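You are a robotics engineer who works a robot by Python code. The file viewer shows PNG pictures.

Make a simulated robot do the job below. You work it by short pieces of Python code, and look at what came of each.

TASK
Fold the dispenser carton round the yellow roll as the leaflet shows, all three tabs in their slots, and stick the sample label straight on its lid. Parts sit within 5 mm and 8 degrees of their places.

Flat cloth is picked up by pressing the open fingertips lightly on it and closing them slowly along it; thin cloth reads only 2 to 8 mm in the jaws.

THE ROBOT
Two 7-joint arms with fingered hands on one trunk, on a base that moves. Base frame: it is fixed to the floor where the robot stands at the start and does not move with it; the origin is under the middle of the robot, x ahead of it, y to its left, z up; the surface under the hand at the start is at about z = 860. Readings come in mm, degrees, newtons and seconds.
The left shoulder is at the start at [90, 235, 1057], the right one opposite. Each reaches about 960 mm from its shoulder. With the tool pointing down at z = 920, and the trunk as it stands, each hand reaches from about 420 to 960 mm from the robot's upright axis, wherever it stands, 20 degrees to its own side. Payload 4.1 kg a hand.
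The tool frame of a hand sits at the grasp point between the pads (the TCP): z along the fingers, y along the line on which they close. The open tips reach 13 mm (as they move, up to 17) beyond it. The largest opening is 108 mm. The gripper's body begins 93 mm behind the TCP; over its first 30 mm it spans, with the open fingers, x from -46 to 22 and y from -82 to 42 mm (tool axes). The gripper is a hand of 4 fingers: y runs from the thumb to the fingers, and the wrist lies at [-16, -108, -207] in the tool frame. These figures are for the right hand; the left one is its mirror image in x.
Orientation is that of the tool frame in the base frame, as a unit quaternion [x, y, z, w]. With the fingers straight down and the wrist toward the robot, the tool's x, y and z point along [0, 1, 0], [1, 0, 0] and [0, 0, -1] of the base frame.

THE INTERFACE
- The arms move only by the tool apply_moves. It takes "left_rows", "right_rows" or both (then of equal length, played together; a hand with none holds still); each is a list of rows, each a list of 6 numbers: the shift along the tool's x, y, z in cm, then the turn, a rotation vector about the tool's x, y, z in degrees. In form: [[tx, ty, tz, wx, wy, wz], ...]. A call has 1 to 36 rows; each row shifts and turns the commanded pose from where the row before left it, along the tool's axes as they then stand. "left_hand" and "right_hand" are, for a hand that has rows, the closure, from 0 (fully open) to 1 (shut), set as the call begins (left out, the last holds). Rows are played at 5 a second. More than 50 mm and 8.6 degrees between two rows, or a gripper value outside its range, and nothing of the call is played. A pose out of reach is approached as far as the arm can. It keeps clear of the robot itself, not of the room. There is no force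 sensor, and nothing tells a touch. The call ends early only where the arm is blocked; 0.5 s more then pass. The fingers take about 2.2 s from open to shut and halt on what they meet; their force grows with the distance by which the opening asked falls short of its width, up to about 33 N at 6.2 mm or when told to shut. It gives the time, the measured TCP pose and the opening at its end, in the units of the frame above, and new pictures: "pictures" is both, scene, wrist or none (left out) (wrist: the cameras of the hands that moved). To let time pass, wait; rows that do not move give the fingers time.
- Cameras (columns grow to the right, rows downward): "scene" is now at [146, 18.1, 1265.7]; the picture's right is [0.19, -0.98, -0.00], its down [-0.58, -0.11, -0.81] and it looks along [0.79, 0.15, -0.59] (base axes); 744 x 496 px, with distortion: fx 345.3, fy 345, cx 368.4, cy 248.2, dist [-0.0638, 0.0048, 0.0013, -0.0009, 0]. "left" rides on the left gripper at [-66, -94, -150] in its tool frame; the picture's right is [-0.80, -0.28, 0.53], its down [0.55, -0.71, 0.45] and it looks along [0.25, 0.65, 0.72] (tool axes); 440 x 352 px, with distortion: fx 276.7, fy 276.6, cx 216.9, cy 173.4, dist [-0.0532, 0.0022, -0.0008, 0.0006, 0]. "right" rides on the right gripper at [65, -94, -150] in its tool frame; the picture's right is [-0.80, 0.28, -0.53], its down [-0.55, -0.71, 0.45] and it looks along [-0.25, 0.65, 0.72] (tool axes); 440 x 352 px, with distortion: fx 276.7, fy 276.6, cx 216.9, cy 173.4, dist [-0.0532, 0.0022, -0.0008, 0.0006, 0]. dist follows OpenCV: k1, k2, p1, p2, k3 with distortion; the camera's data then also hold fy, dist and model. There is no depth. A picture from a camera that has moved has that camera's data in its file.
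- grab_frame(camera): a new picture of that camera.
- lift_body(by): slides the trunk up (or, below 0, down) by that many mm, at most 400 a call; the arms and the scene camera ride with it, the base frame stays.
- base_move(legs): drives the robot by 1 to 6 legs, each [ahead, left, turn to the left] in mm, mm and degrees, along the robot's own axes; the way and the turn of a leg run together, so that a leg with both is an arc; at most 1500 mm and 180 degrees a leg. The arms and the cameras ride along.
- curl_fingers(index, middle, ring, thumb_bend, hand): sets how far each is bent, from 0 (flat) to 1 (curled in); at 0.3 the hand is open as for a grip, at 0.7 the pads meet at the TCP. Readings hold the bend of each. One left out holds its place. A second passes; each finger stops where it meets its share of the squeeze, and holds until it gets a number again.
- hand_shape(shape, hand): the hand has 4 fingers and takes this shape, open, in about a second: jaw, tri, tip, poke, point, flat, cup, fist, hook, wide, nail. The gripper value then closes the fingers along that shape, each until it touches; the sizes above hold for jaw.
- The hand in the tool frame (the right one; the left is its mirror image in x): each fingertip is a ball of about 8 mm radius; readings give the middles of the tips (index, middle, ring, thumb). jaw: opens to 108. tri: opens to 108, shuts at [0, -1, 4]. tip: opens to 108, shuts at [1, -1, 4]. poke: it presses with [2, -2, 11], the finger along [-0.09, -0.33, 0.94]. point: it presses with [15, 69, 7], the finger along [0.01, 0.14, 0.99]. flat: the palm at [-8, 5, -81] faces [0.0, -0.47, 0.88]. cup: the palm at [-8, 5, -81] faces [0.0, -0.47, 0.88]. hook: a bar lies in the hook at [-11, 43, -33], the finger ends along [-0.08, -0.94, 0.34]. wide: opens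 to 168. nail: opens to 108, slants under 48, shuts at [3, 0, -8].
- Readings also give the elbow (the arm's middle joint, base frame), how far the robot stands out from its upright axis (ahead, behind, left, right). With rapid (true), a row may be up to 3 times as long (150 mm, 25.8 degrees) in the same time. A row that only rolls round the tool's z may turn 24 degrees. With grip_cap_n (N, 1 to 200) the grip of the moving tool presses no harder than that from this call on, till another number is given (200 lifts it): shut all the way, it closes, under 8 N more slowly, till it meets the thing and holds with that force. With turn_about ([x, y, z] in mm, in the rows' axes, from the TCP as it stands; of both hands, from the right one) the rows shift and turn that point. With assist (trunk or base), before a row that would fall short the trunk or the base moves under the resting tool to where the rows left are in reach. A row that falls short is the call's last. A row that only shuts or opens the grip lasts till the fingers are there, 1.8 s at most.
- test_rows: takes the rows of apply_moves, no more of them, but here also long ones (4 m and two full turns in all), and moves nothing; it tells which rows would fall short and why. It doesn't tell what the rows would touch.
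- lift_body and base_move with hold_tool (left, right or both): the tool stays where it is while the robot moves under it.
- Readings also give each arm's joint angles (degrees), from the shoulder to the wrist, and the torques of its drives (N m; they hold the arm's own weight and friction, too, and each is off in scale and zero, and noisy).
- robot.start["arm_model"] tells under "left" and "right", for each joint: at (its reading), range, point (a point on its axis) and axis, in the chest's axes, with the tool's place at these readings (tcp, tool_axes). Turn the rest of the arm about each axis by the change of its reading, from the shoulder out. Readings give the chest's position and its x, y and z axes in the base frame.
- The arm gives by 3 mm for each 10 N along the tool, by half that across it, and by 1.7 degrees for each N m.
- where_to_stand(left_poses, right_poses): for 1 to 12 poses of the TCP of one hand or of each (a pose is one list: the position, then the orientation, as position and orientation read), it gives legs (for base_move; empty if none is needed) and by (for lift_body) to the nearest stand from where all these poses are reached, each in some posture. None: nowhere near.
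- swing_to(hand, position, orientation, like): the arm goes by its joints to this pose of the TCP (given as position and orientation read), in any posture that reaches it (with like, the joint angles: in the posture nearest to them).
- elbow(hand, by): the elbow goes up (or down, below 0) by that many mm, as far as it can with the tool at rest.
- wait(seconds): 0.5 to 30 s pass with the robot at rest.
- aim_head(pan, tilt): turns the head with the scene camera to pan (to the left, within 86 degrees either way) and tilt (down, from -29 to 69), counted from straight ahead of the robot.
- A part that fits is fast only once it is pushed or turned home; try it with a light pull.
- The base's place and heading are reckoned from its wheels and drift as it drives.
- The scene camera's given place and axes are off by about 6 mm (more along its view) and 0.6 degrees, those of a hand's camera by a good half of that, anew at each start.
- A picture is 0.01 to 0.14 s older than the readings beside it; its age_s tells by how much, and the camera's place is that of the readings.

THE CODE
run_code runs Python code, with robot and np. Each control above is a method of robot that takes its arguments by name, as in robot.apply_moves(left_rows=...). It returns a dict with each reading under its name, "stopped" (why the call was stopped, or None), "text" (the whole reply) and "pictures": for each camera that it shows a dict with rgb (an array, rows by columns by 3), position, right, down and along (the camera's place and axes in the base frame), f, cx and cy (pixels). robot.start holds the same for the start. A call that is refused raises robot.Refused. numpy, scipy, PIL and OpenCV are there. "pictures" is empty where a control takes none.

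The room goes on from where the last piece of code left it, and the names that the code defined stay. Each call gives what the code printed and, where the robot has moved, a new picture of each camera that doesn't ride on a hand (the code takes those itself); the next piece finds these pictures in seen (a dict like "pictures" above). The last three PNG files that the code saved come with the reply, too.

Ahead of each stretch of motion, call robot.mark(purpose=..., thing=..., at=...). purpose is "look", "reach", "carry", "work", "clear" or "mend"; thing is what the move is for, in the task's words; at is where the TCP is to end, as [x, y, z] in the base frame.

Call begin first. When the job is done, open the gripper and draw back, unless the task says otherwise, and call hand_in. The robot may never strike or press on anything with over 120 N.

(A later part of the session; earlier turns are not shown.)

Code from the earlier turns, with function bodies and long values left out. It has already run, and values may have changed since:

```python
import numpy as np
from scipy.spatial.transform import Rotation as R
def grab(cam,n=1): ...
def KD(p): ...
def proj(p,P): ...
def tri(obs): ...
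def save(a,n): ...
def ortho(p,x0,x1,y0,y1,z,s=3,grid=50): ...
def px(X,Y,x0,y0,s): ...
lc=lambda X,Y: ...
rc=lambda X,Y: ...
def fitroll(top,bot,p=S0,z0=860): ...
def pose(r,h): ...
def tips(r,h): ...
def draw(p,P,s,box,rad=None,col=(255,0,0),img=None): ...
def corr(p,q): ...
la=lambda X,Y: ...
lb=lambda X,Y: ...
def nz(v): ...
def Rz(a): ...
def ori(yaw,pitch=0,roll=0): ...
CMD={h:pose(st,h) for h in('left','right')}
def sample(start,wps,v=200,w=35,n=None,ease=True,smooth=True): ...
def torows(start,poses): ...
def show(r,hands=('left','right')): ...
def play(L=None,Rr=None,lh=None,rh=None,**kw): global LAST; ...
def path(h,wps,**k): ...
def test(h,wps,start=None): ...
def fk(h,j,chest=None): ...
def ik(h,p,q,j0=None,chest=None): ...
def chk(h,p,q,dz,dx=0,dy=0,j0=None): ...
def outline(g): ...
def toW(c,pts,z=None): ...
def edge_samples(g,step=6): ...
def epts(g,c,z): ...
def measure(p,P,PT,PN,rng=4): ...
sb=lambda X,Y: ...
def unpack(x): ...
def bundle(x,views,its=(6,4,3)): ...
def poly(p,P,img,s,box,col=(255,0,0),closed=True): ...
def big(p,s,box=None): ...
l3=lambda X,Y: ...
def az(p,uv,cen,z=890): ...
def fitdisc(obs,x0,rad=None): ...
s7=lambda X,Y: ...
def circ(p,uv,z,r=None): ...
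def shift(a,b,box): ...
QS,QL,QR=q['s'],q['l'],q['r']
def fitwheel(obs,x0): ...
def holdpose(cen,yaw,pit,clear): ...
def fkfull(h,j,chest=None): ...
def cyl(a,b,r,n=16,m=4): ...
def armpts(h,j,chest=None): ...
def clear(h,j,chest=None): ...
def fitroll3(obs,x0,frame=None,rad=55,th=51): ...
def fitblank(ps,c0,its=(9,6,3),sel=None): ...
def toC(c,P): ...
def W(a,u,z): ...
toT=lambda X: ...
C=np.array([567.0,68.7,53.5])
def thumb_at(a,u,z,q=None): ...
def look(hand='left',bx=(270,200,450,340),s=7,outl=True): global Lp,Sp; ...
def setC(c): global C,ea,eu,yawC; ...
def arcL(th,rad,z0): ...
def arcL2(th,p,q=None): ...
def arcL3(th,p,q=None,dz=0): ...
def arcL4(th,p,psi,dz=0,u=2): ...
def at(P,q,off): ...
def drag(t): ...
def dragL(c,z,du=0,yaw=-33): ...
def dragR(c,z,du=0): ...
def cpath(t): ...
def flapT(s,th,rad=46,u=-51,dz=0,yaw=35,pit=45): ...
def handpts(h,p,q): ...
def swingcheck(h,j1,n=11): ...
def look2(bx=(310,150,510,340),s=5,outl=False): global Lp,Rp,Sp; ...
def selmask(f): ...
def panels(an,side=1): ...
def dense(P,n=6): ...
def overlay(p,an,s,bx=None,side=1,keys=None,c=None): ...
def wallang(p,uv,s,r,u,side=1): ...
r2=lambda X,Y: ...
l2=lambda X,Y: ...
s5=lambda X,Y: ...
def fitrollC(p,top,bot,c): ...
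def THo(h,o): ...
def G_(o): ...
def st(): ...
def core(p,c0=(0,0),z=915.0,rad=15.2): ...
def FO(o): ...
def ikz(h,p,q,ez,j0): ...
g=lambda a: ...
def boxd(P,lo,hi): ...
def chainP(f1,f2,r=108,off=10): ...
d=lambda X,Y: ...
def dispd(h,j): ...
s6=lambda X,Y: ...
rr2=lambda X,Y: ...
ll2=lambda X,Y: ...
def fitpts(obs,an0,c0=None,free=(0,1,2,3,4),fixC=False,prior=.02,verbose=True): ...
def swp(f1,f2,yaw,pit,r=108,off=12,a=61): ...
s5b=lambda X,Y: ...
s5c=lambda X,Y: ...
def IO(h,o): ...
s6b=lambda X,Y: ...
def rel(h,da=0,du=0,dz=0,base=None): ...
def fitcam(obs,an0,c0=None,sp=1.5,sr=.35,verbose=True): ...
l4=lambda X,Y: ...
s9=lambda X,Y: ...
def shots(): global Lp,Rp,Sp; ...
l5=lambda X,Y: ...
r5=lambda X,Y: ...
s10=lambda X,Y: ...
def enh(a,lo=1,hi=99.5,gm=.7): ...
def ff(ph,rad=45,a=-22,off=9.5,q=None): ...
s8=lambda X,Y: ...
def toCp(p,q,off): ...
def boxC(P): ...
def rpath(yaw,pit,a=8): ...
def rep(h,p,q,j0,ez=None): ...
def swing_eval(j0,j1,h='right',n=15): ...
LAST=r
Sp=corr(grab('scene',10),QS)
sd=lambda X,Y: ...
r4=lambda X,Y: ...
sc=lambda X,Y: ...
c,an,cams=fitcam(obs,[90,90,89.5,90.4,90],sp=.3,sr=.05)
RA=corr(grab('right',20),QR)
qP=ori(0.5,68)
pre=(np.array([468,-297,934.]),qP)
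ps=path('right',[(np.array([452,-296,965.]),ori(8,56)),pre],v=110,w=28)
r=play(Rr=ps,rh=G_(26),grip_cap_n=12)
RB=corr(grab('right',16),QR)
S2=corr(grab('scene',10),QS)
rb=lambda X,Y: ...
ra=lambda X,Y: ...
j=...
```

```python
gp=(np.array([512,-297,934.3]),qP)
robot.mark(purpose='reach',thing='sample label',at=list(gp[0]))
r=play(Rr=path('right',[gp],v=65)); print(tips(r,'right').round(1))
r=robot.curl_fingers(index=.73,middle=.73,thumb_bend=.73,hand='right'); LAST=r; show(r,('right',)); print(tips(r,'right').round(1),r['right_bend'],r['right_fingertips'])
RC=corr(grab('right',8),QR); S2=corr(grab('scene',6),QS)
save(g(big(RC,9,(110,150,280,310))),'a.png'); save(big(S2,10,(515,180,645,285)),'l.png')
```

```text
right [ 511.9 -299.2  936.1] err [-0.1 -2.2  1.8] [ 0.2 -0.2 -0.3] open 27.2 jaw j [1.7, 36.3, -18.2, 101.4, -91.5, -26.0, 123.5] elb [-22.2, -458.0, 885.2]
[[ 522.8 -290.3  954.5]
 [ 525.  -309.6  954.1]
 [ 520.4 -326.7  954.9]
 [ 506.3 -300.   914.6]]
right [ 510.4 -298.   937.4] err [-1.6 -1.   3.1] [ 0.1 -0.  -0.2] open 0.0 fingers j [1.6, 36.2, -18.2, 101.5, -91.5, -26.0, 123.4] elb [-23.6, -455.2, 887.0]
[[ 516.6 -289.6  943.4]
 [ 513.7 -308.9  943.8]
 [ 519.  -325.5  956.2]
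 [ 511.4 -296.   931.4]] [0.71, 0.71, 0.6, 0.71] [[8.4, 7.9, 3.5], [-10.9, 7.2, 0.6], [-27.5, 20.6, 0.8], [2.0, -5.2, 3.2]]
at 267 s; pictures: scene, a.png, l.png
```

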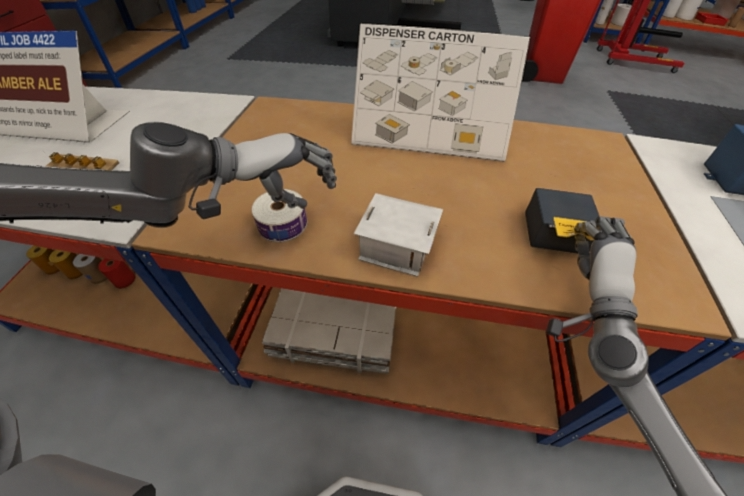

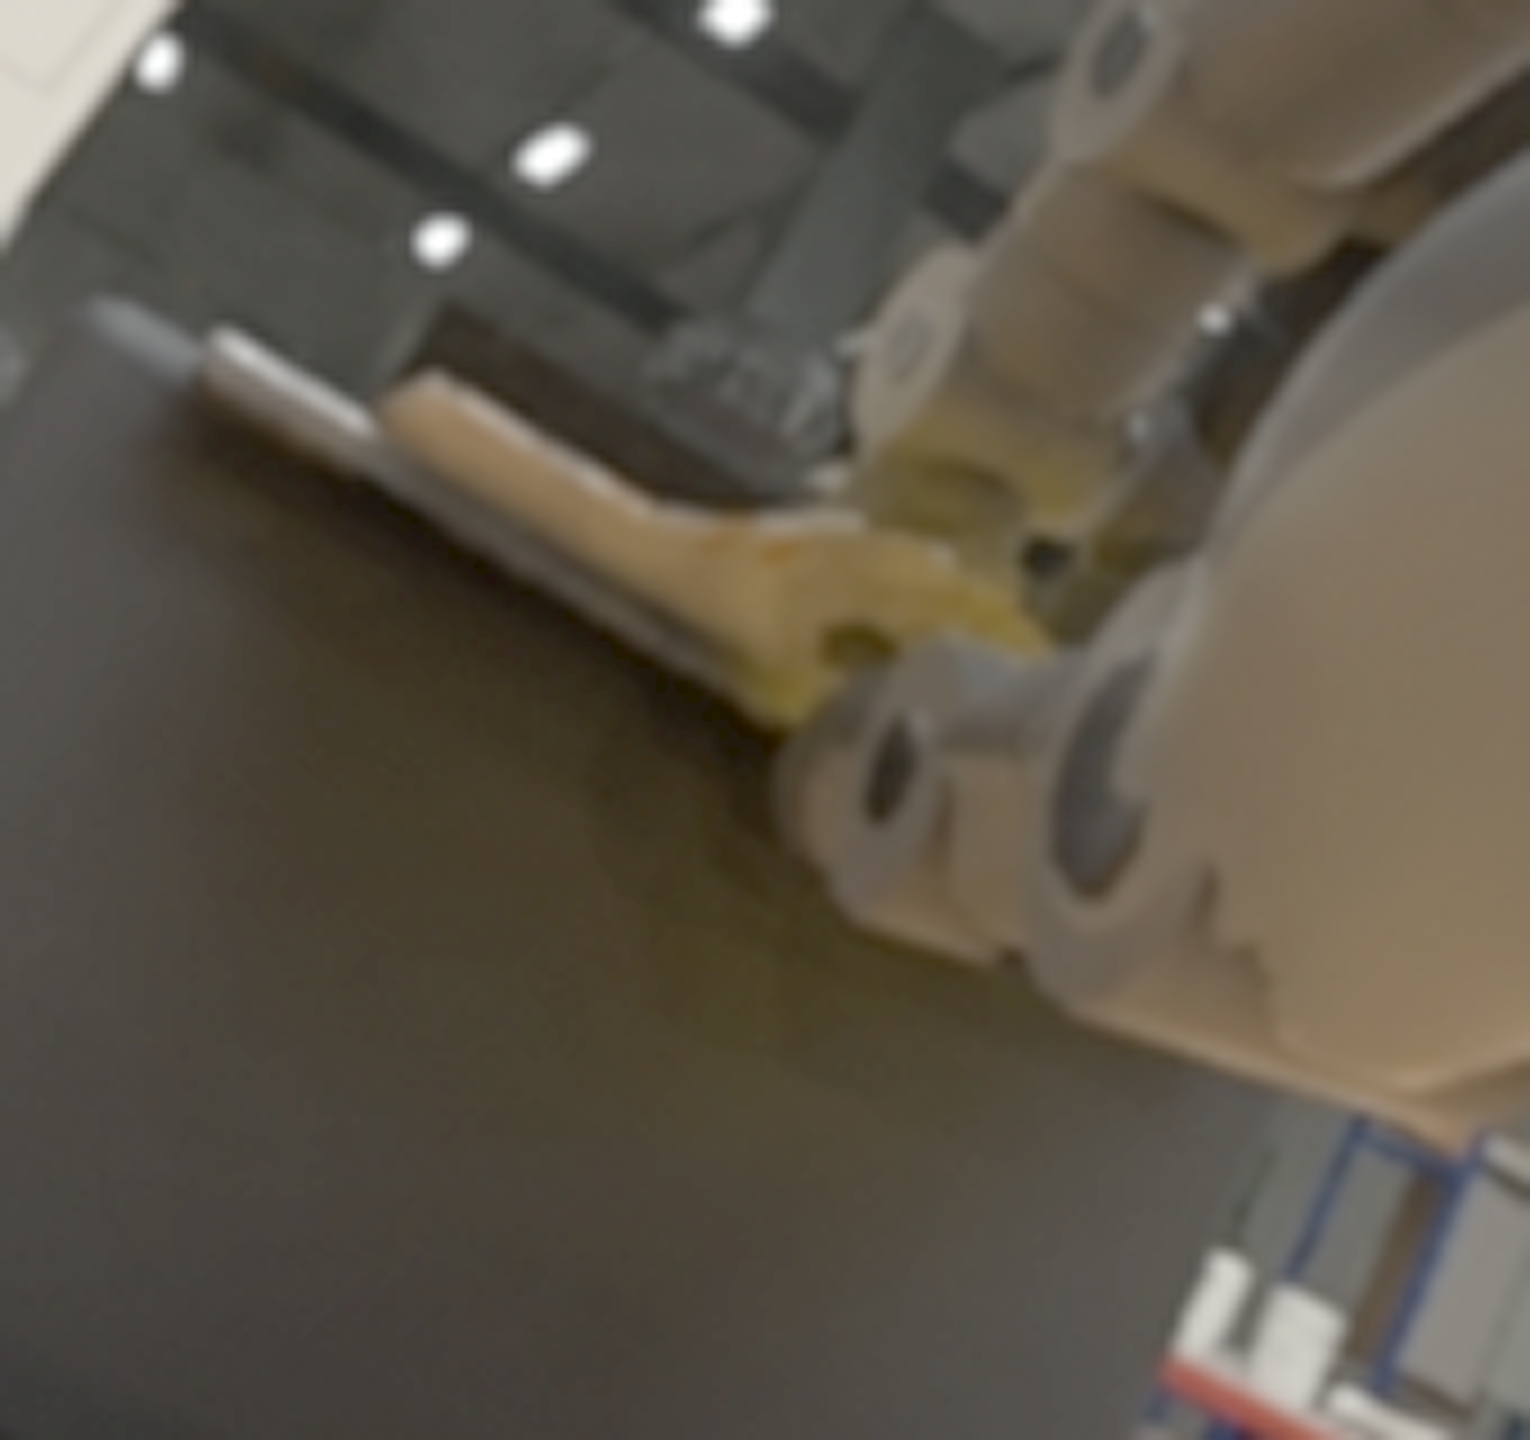

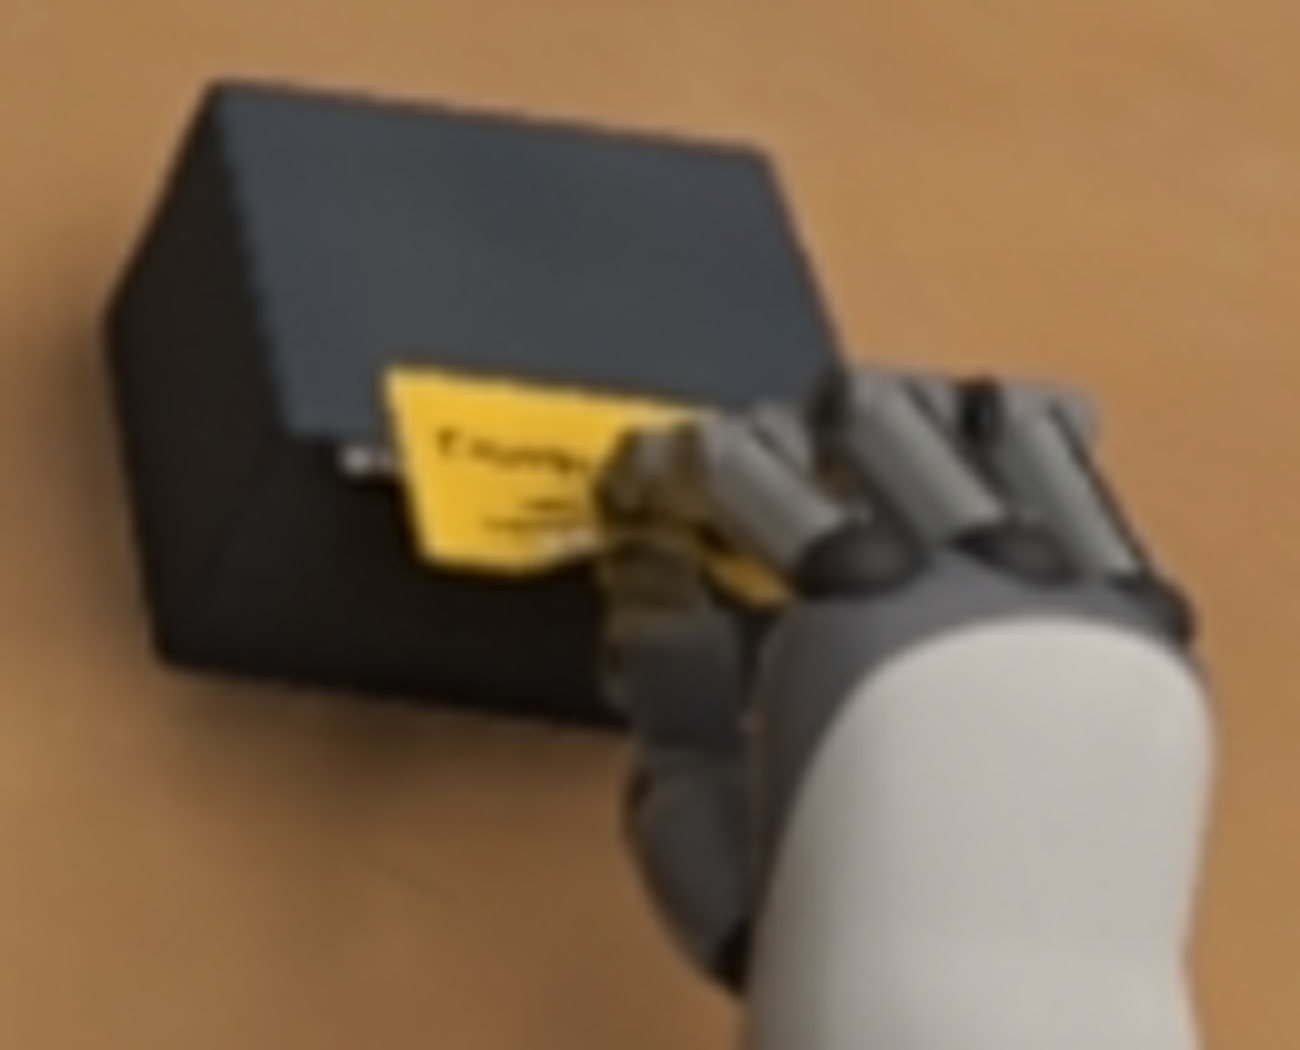

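```python
robot.mark(purpose='reach',thing='sample label',at=list(gp[0]))
r=robot.curl_fingers(middle=.55,ring=.5,hand='right'); LAST=r; show(r,('right',)); print(tips(r,'right').round(1),r['right_bend'],r['right_fingertips'])
RC=corr(grab('right',8),QR); S2=corr(grab('scene',6),QS)
save(g(big(RC,9,(110,150,280,310))),'a.png'); save(big(S2,10,(515,180,645,285)),'l.png')
```

```text
right [ 511.1 -297.5  935.5] err [-0.9 -0.5  1.2] [ 0.2 -0.1 -0.2] open 0.0 fingers j [1.6, 36.2, -18.2, 101.4, -91.5, -26.0, 123.5] elb [-20.6, -457.4, 883.5]
[[ 515.8 -288.9  941.8]
 [ 517.  -308.9  950.3]
 [ 524.7 -326.   965.5]
 [ 511.  -295.9  931.2]] [0.71, 0.66, 0.51, 0.73] [[8.6, 7.6, 2.1], [-11.4, 16.0, -0.1], [-28.5, 32.9, 1.3], [1.6, -4.0, 1.5]]
at 268 s; pictures: scene, a.png, l.png
```

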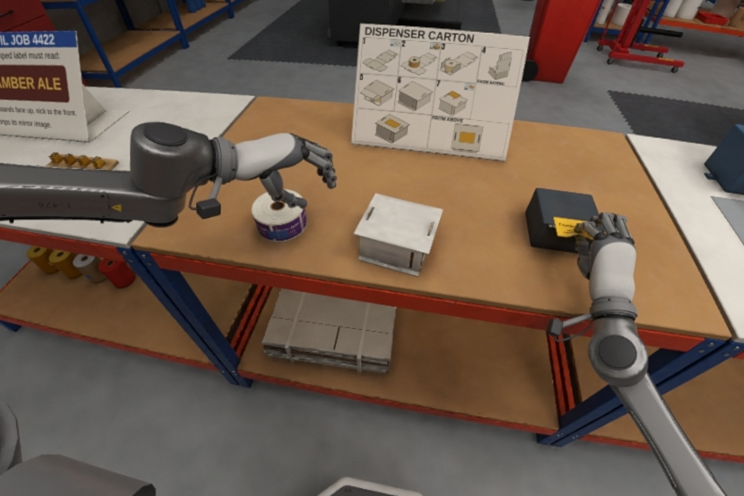

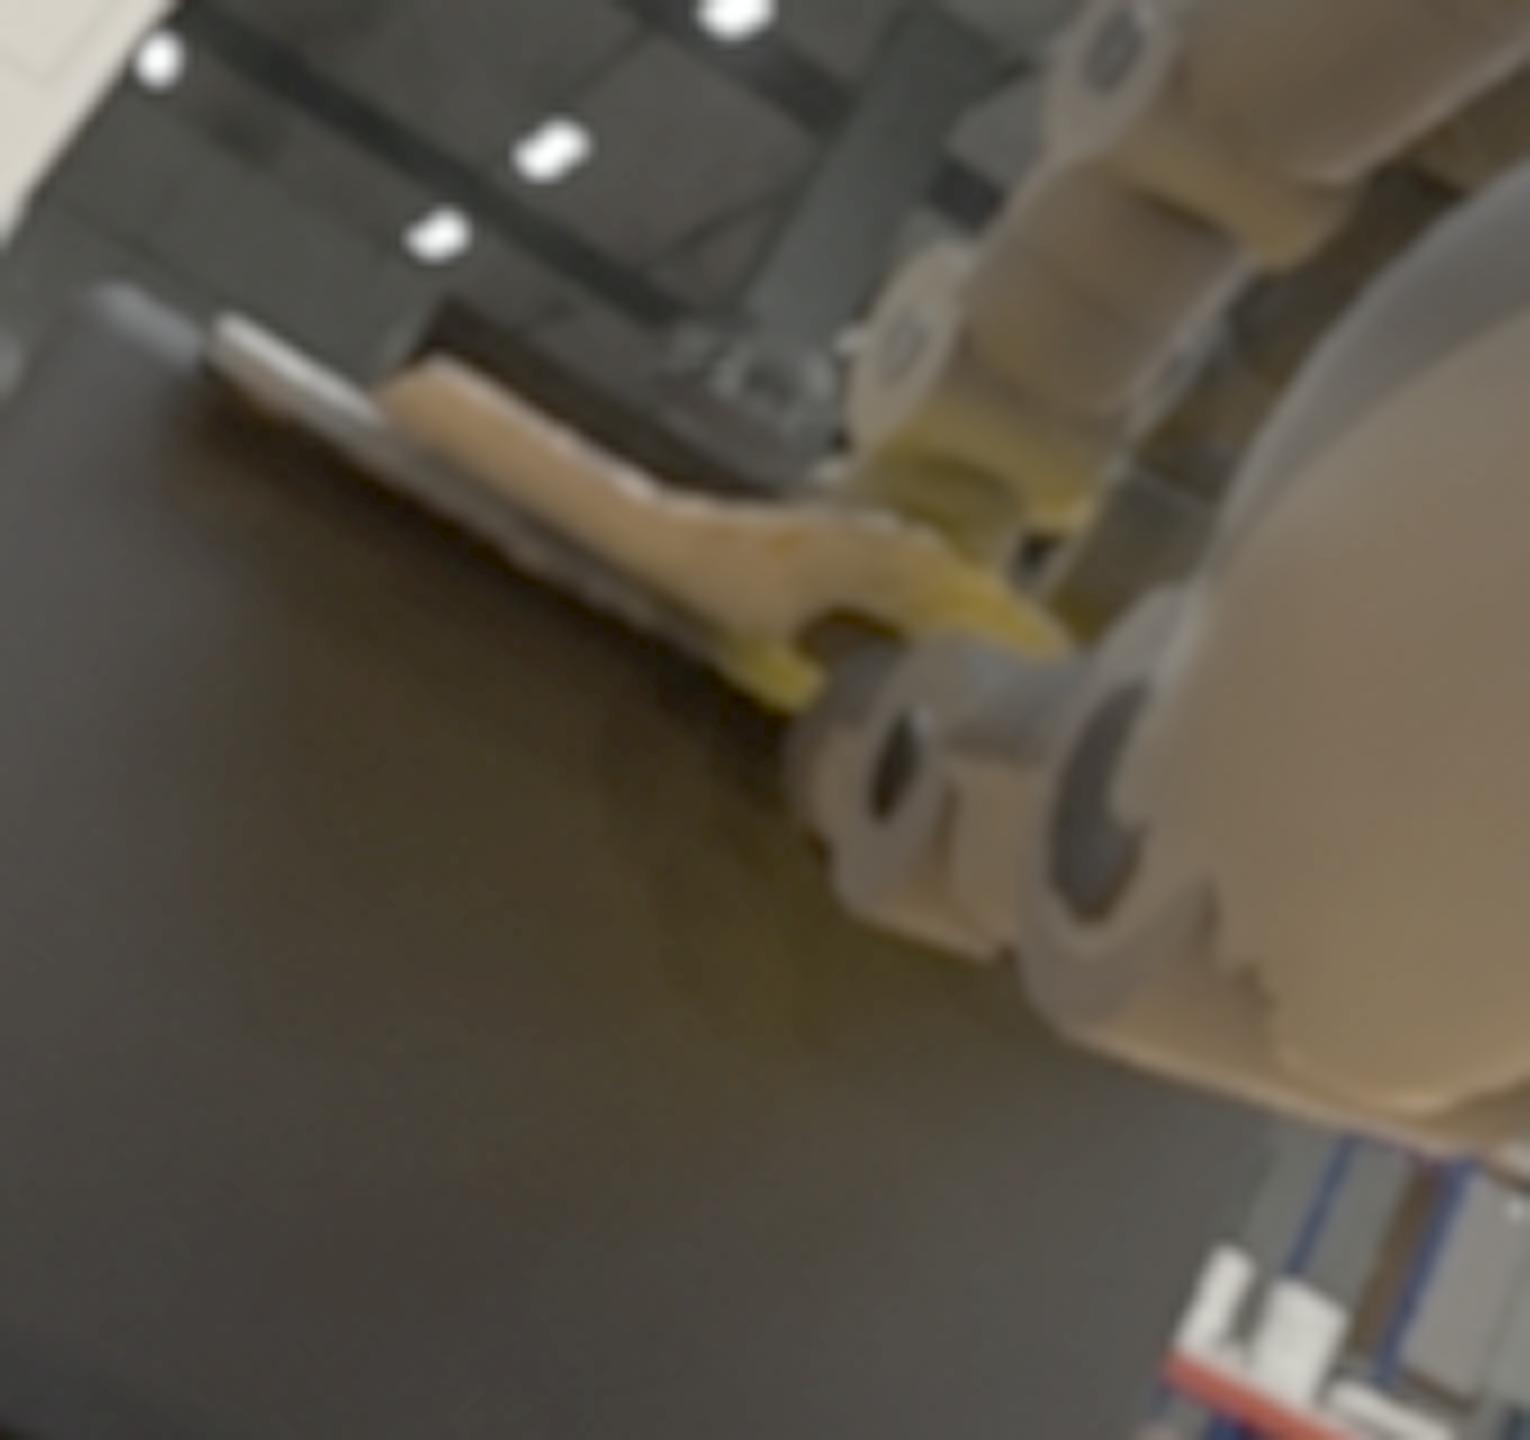

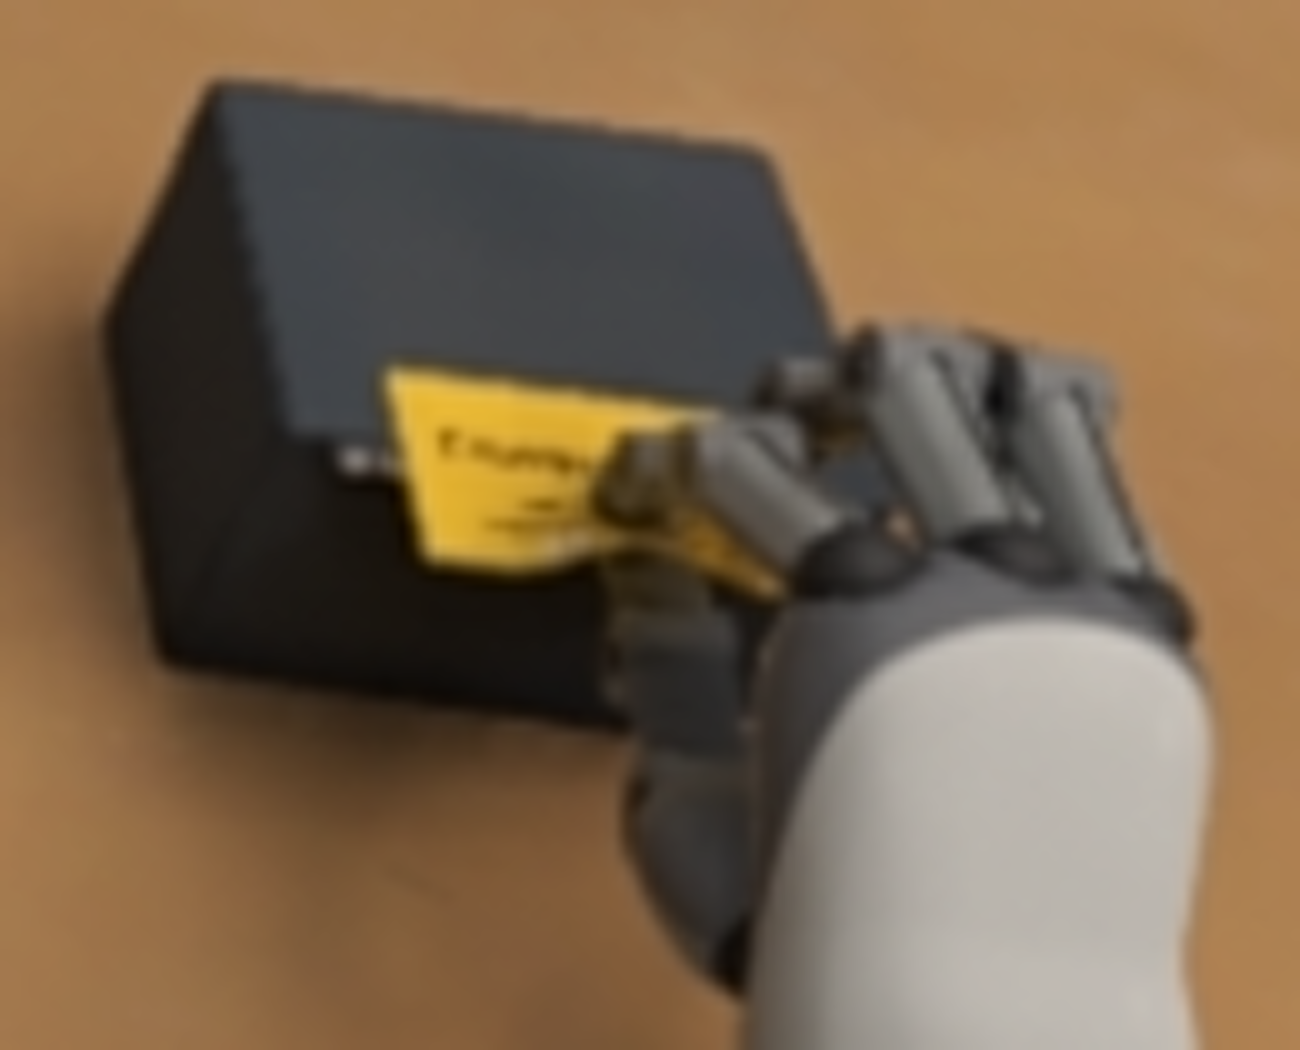

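```python
oP=np.array([5.1,1.8,1.8])
P0=CMD['right'][0]+CMD['right'][1].apply(oP); print(P0)
def oR(yaw,pit,rz): return ori(yaw,pit)*R.from_euler('z',rz,degrees=True)
w=[at(P0+[-.5,0,5],oR(.5,65,5),oP),at(P0+[0,0,11],oR(.5,61,11),oP),at(P0+[1.5,0,17],oR(.5,57,17),oP)]
ps=path('right',w,n=6,ease=False)
j=np.array(LAST['right_joint angles'])
for p,q in ps:
    j,e=ik('right',p,q,j); print(j.round(),{k:v[0] for k,v in clear('right',j).items()})
robot.mark(purpose='work',thing='peel the sample label off its dispenser',at=list(w[-1][0]))
r=play(Rr=ps); print(r['right_bend'],r['right_fingertips'])
RC=corr(grab('right',8),QR); S2=corr(grab('scene',6),QS)
save(g(big(RC,8,(90,150,280,330))),'a.png'); save(big(S2,10,(515,180,645,285)),'l.png')
```

```text
[ 514.29862825 -291.87974598  935.29463907]
[  2.  34. -18. 102. -84. -26. 117.] {'fore': 69, 'j6': 36, 'j7': 41, 'elb': 330, 'cam': 41}
[  2.  33. -19. 104. -76. -28. 110.] {'fore': 70, 'j6': 39, 'j7': 47, 'elb': 328, 'cam': 51}
[  3.  33. -21. 106. -68. -32. 104.] {'fore': 71, 'j6': 41, 'j7': 53, 'elb': 323, 'cam': 61}
[  3.  34. -22. 108. -61. -35.  99.] {'fore': 71, 'j6': 44, 'j7': 60, 'elb': 317, 'cam': 72}
[  4.  34. -24. 110. -55. -40.  96.] {'fore': 72, 'j6': 46, 'j7': 67, 'elb': 311, 'cam': 83}
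[  5.  34. -25. 112. -50. -44.  93.] {'fore': 74, 'j6': 47, 'j7': 74, 'elb': 304, 'cam': 94}
right [ 515.5 -298.7  949.2] err [ 2.9 -2.4 -1.4] [-0.1 -0.  -0.2] open 0.3 fingers j [4.1, 30.0, -21.4, 112.4, -49.9, -41.3, 88.3] elb [-6.1, -417.8, 865.4]
[0.73, 0.57, 0.5, 0.69] [[6.3, -0.6, 0.3], [-11.4, 27.0, 2.9], [-28.1, 35.6, 0.7], [-0.2, -13.9, 4.3]]
at 270 s; pictures: scene, a.png, l.png
```

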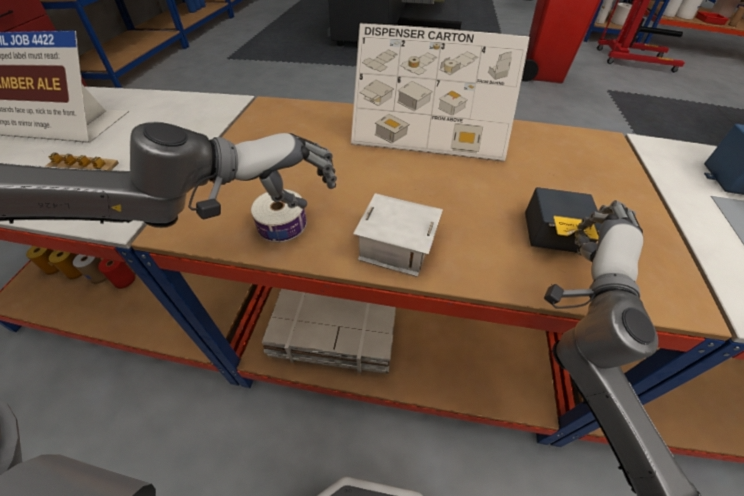

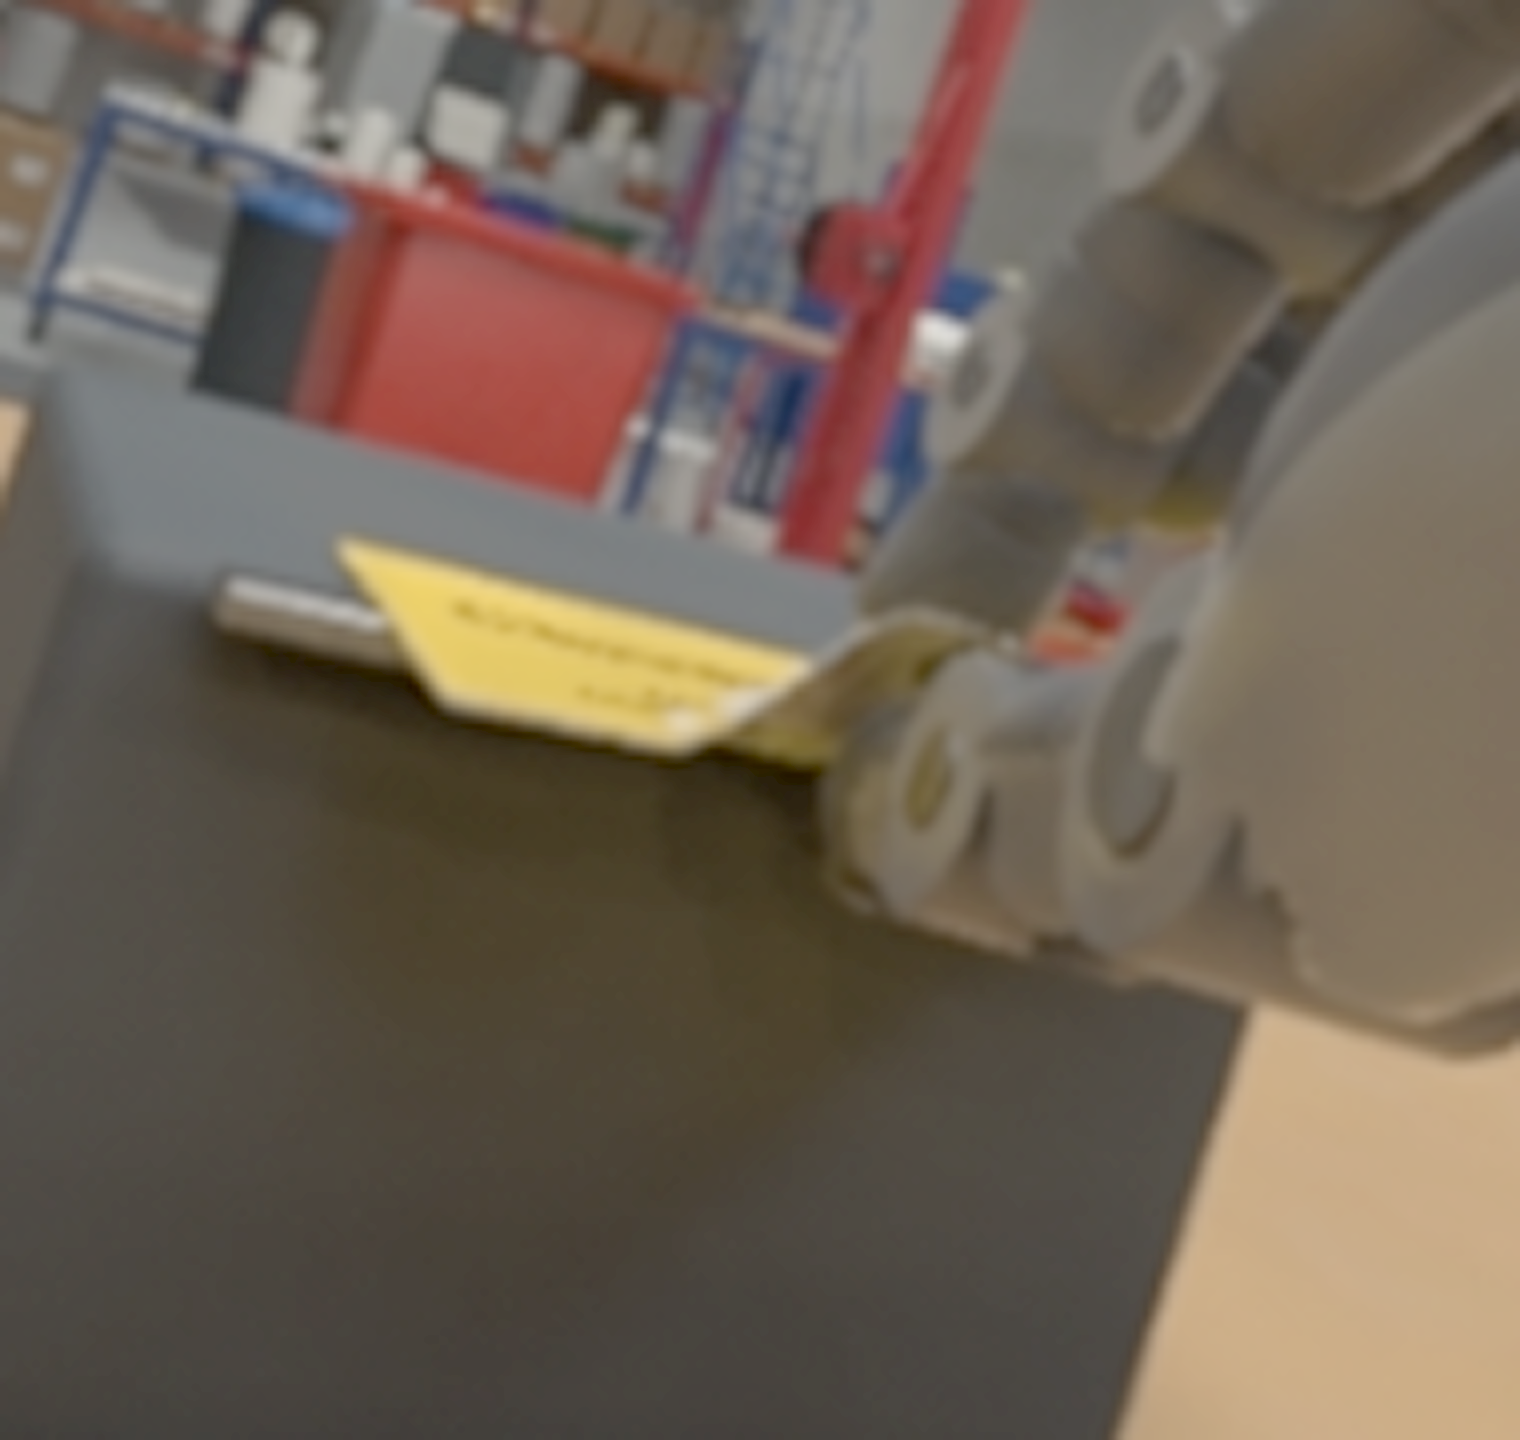

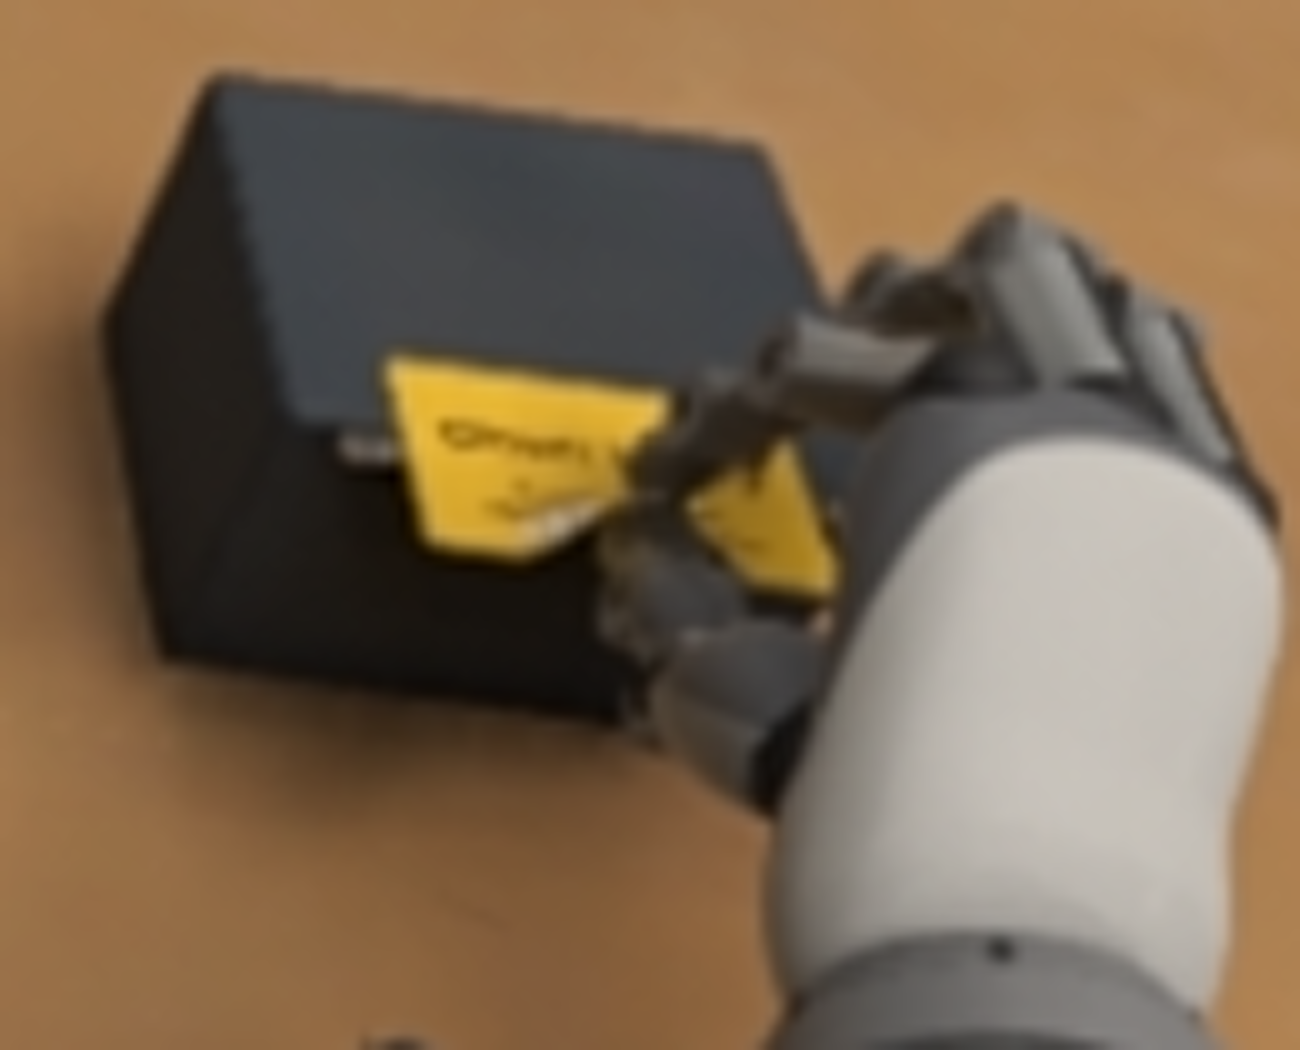

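```python
print(LAST['right_joint torques'],LAST['right_joint angles'],tips(LAST,'right').round(1))
def gtorq(j):
    p,q,P,Ax=fkfull('right',j); cm=p+q.apply([-10,-60,-140])
    return np.array([Ax[i]@np.cross((cm-P[i])/1000,[0,0,-9.81]) for i in range(7)])
def Jt(j,off):
    p,q,P,Ax=fkfull('right',j); x=p+q.apply(off); return np.array([np.cross(Ax[i],(x-P[i])/1000) for i in range(7)])
print(gtorq([90.9,44,-121.6,98.8,70,23.7,16.8]).round(2),'meas',[25.2,8.45,8.53,-1.75,-0.52,1.06,0.07])
jj=LAST['right_joint angles']; print(gtorq(jj).round(2)); print(Jt(jj,[3,-7,2]).round(3))
Lq=corr(grab('left',8),QL); save(g(big(Lq,4)),'l.png')
RC=corr(grab('right',24),QR); save(g(big(RC,14,(125,200,235,275))),'a.png')
```

```text
[16.21, 8.04, 5.83, 13.99, -2.19, 1.5, 0.43] [4.1, 30.0, -21.4, 112.4, -49.9, -41.3, 88.3] [[ 516.4 -292.5  950.1]
 [ 530.3 -317.4  966.5]
 [ 530.3 -335.9  970.6]
 [ 511.8 -294.9  935.6]]
[-5.25 -1.58 -3.32  0.68  0.27 -0.7  -0.06] meas [25.2, 8.45, 8.53, -1.75, -0.52, 1.06, 0.07]
[-3.97 -0.58 -2.03 -3.31  0.57 -0.22 -0.06]
[[ 0.279  0.168  0.547]
 [ 0.001 -0.291  0.064]
 [ 0.08  -0.476  0.281]
 [-0.128  0.223  0.456]
 [ 0.024  0.019 -0.135]
 [ 0.017  0.22   0.061]
 [ 0.005  0.039  0.03 ]]
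at 270 s; pictures: l.png, a.png
```

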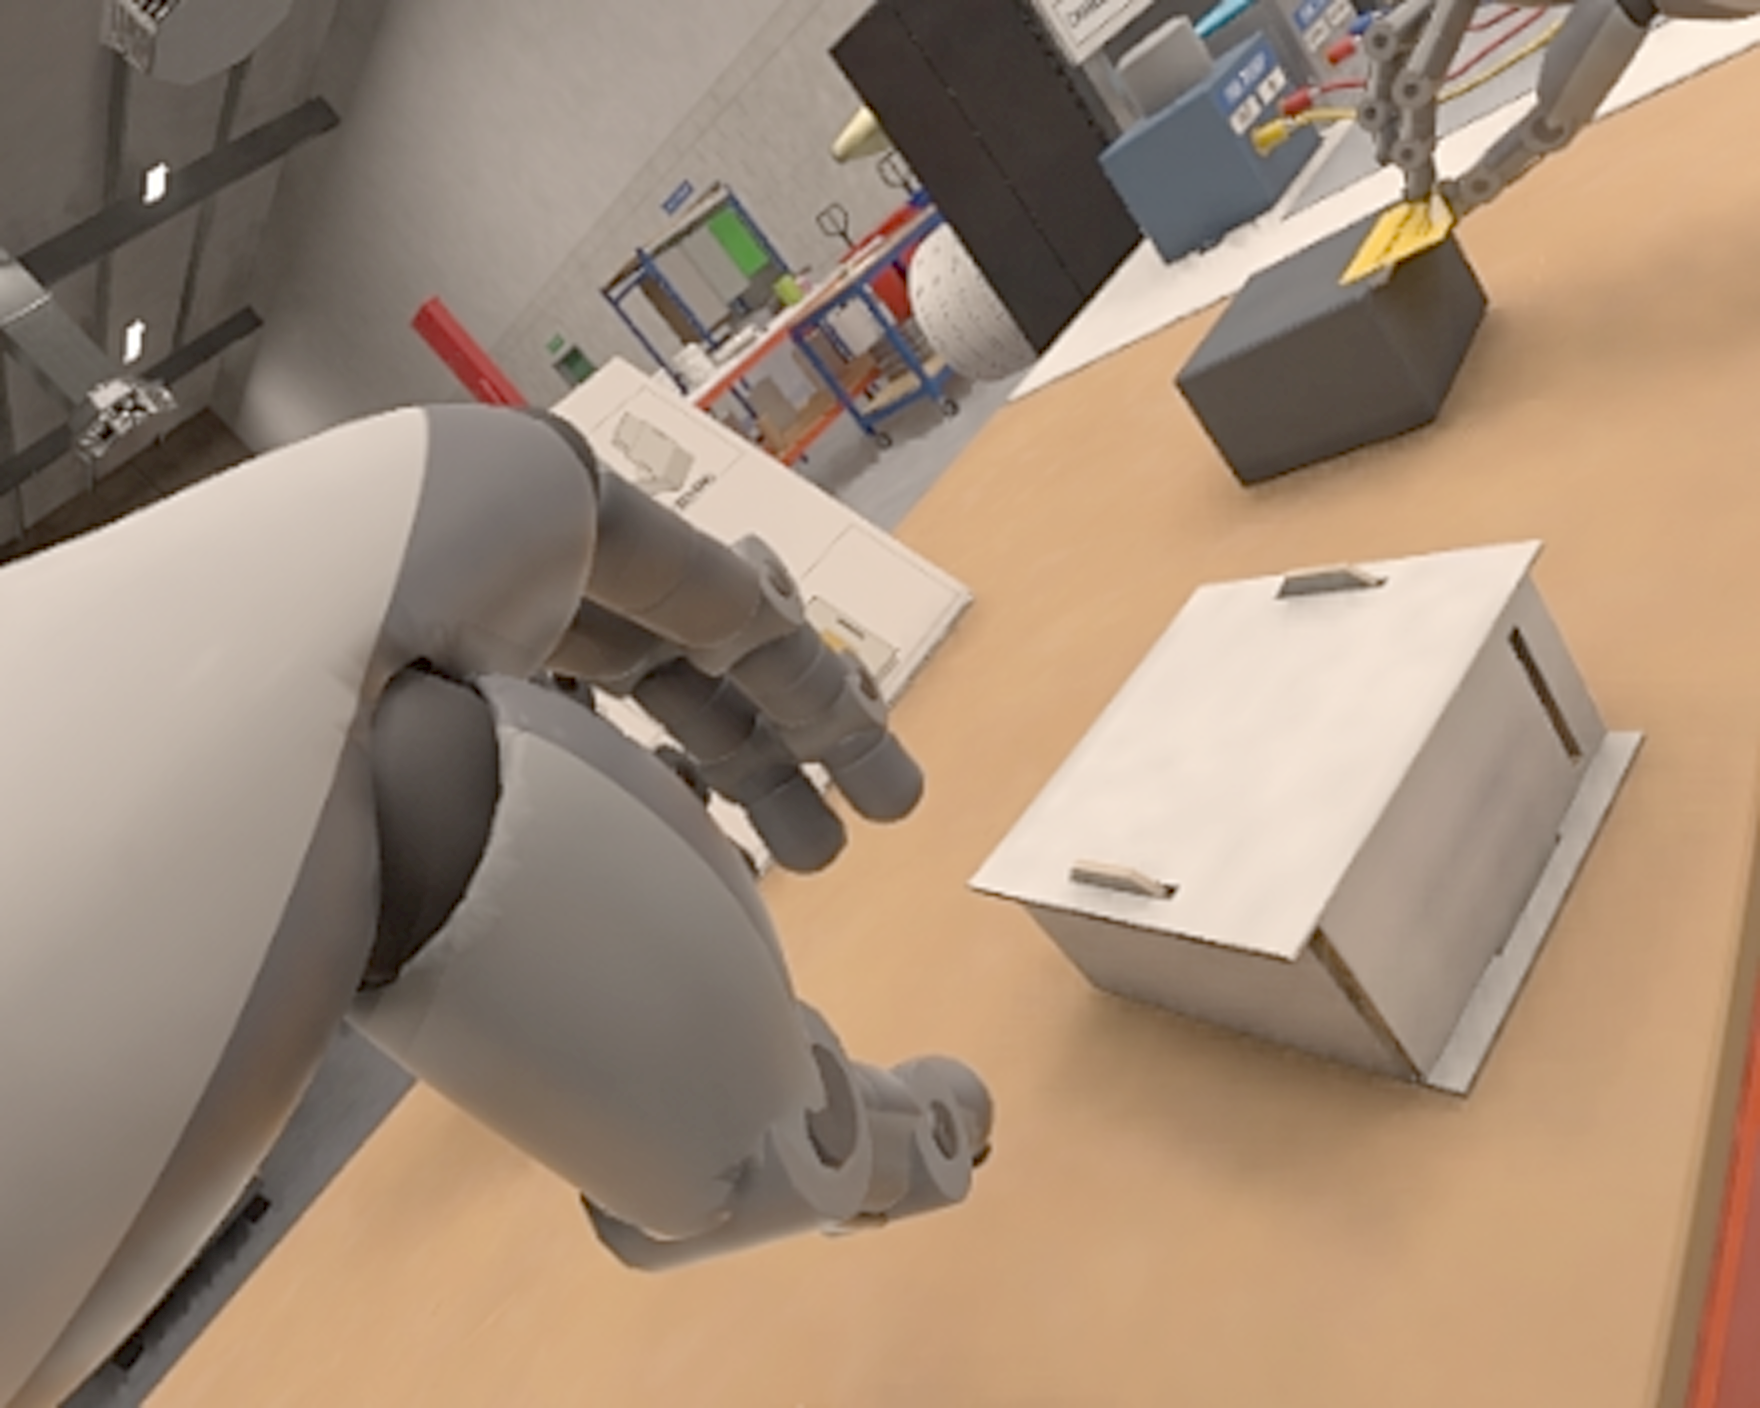

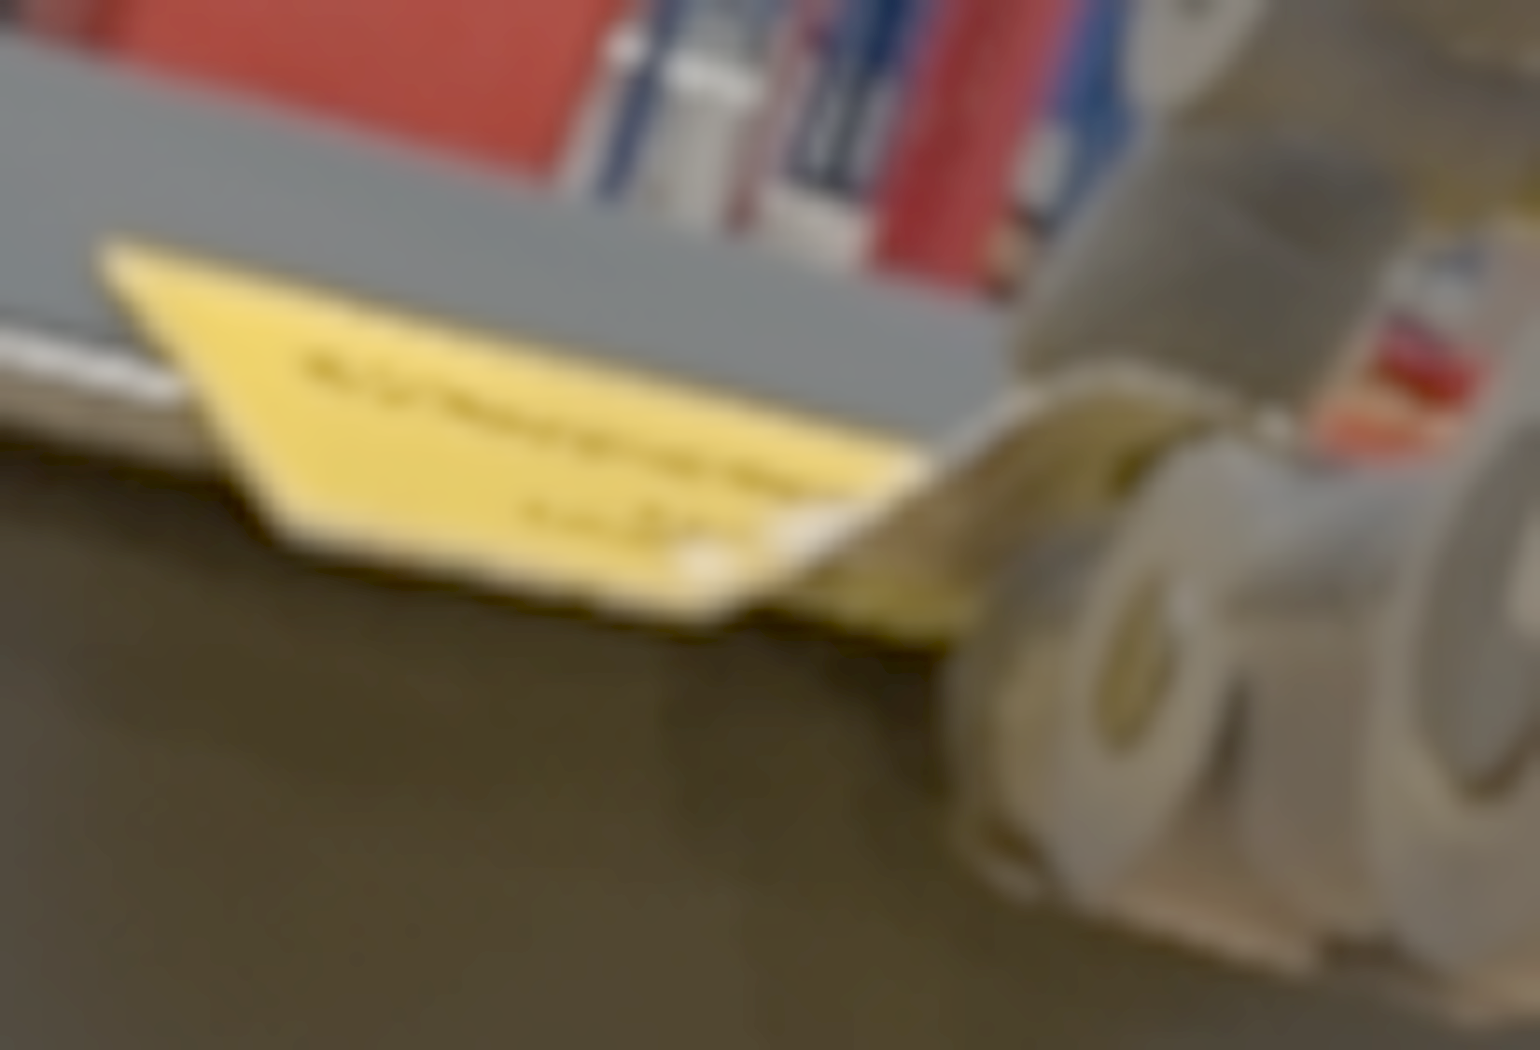

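```python
w=[at(P0+[2,0,17],oR(.5,57,15),oP),at(P0+[3,0,20],oR(.5,55,12),oP)]
ps=path('right',w,n=6,ease=False)
robot.mark(purpose='work',thing='peel the sample label off its dispenser',at=list(w[-1][0]))
r=play(Rr=ps,rh=1.0,grip_cap_n=28); print(r['right_bend'],r['right_fingertips'],r['right_joint torques'],tips(r,'right').round(1))
def lab():
    global RC,S2,Lq
    RC=corr(grab('right',8),QR); S2=corr(grab('scene',6),QS); Lq=corr(grab('left',8),QL)
    save(g(big(RC,7,(80,150,290,352))),'a.png'); save(big(S2,10,(515,170,645,285)),'l.png'); save(big(Lq,12,(310,0,420,110)),'r.png')
lab()
```

```text
right [ 514.9 -296.8  954.5] err [ 0.7 -0.3  0.5] [ 0.2 -0.  -0. ] open 2.8 jaw j [5.2, 34.5, -23.2, 114.1, -44.6, -41.7, 84.1] elb [2.0, -441.9, 882.2]
[0.67, 0.68, 0.68, 0.69] [[8.0, 9.9, 4.9], [-10.0, 10.3, 4.9], [-27.1, 10.5, 1.0], [-0.8, -17.7, 5.1]] [12.94, 10.46, 8.26, 9.6, -1.62, 0.25, 0.13] [[ 525.4 -291.   961. ]
 [ 523.6 -308.7  958.2]
 [ 518.6 -325.5  957.6]
 [ 509.  -293.9  937.3]]
at 271 s; pictures: scene, a.png, l.png, r.png
```

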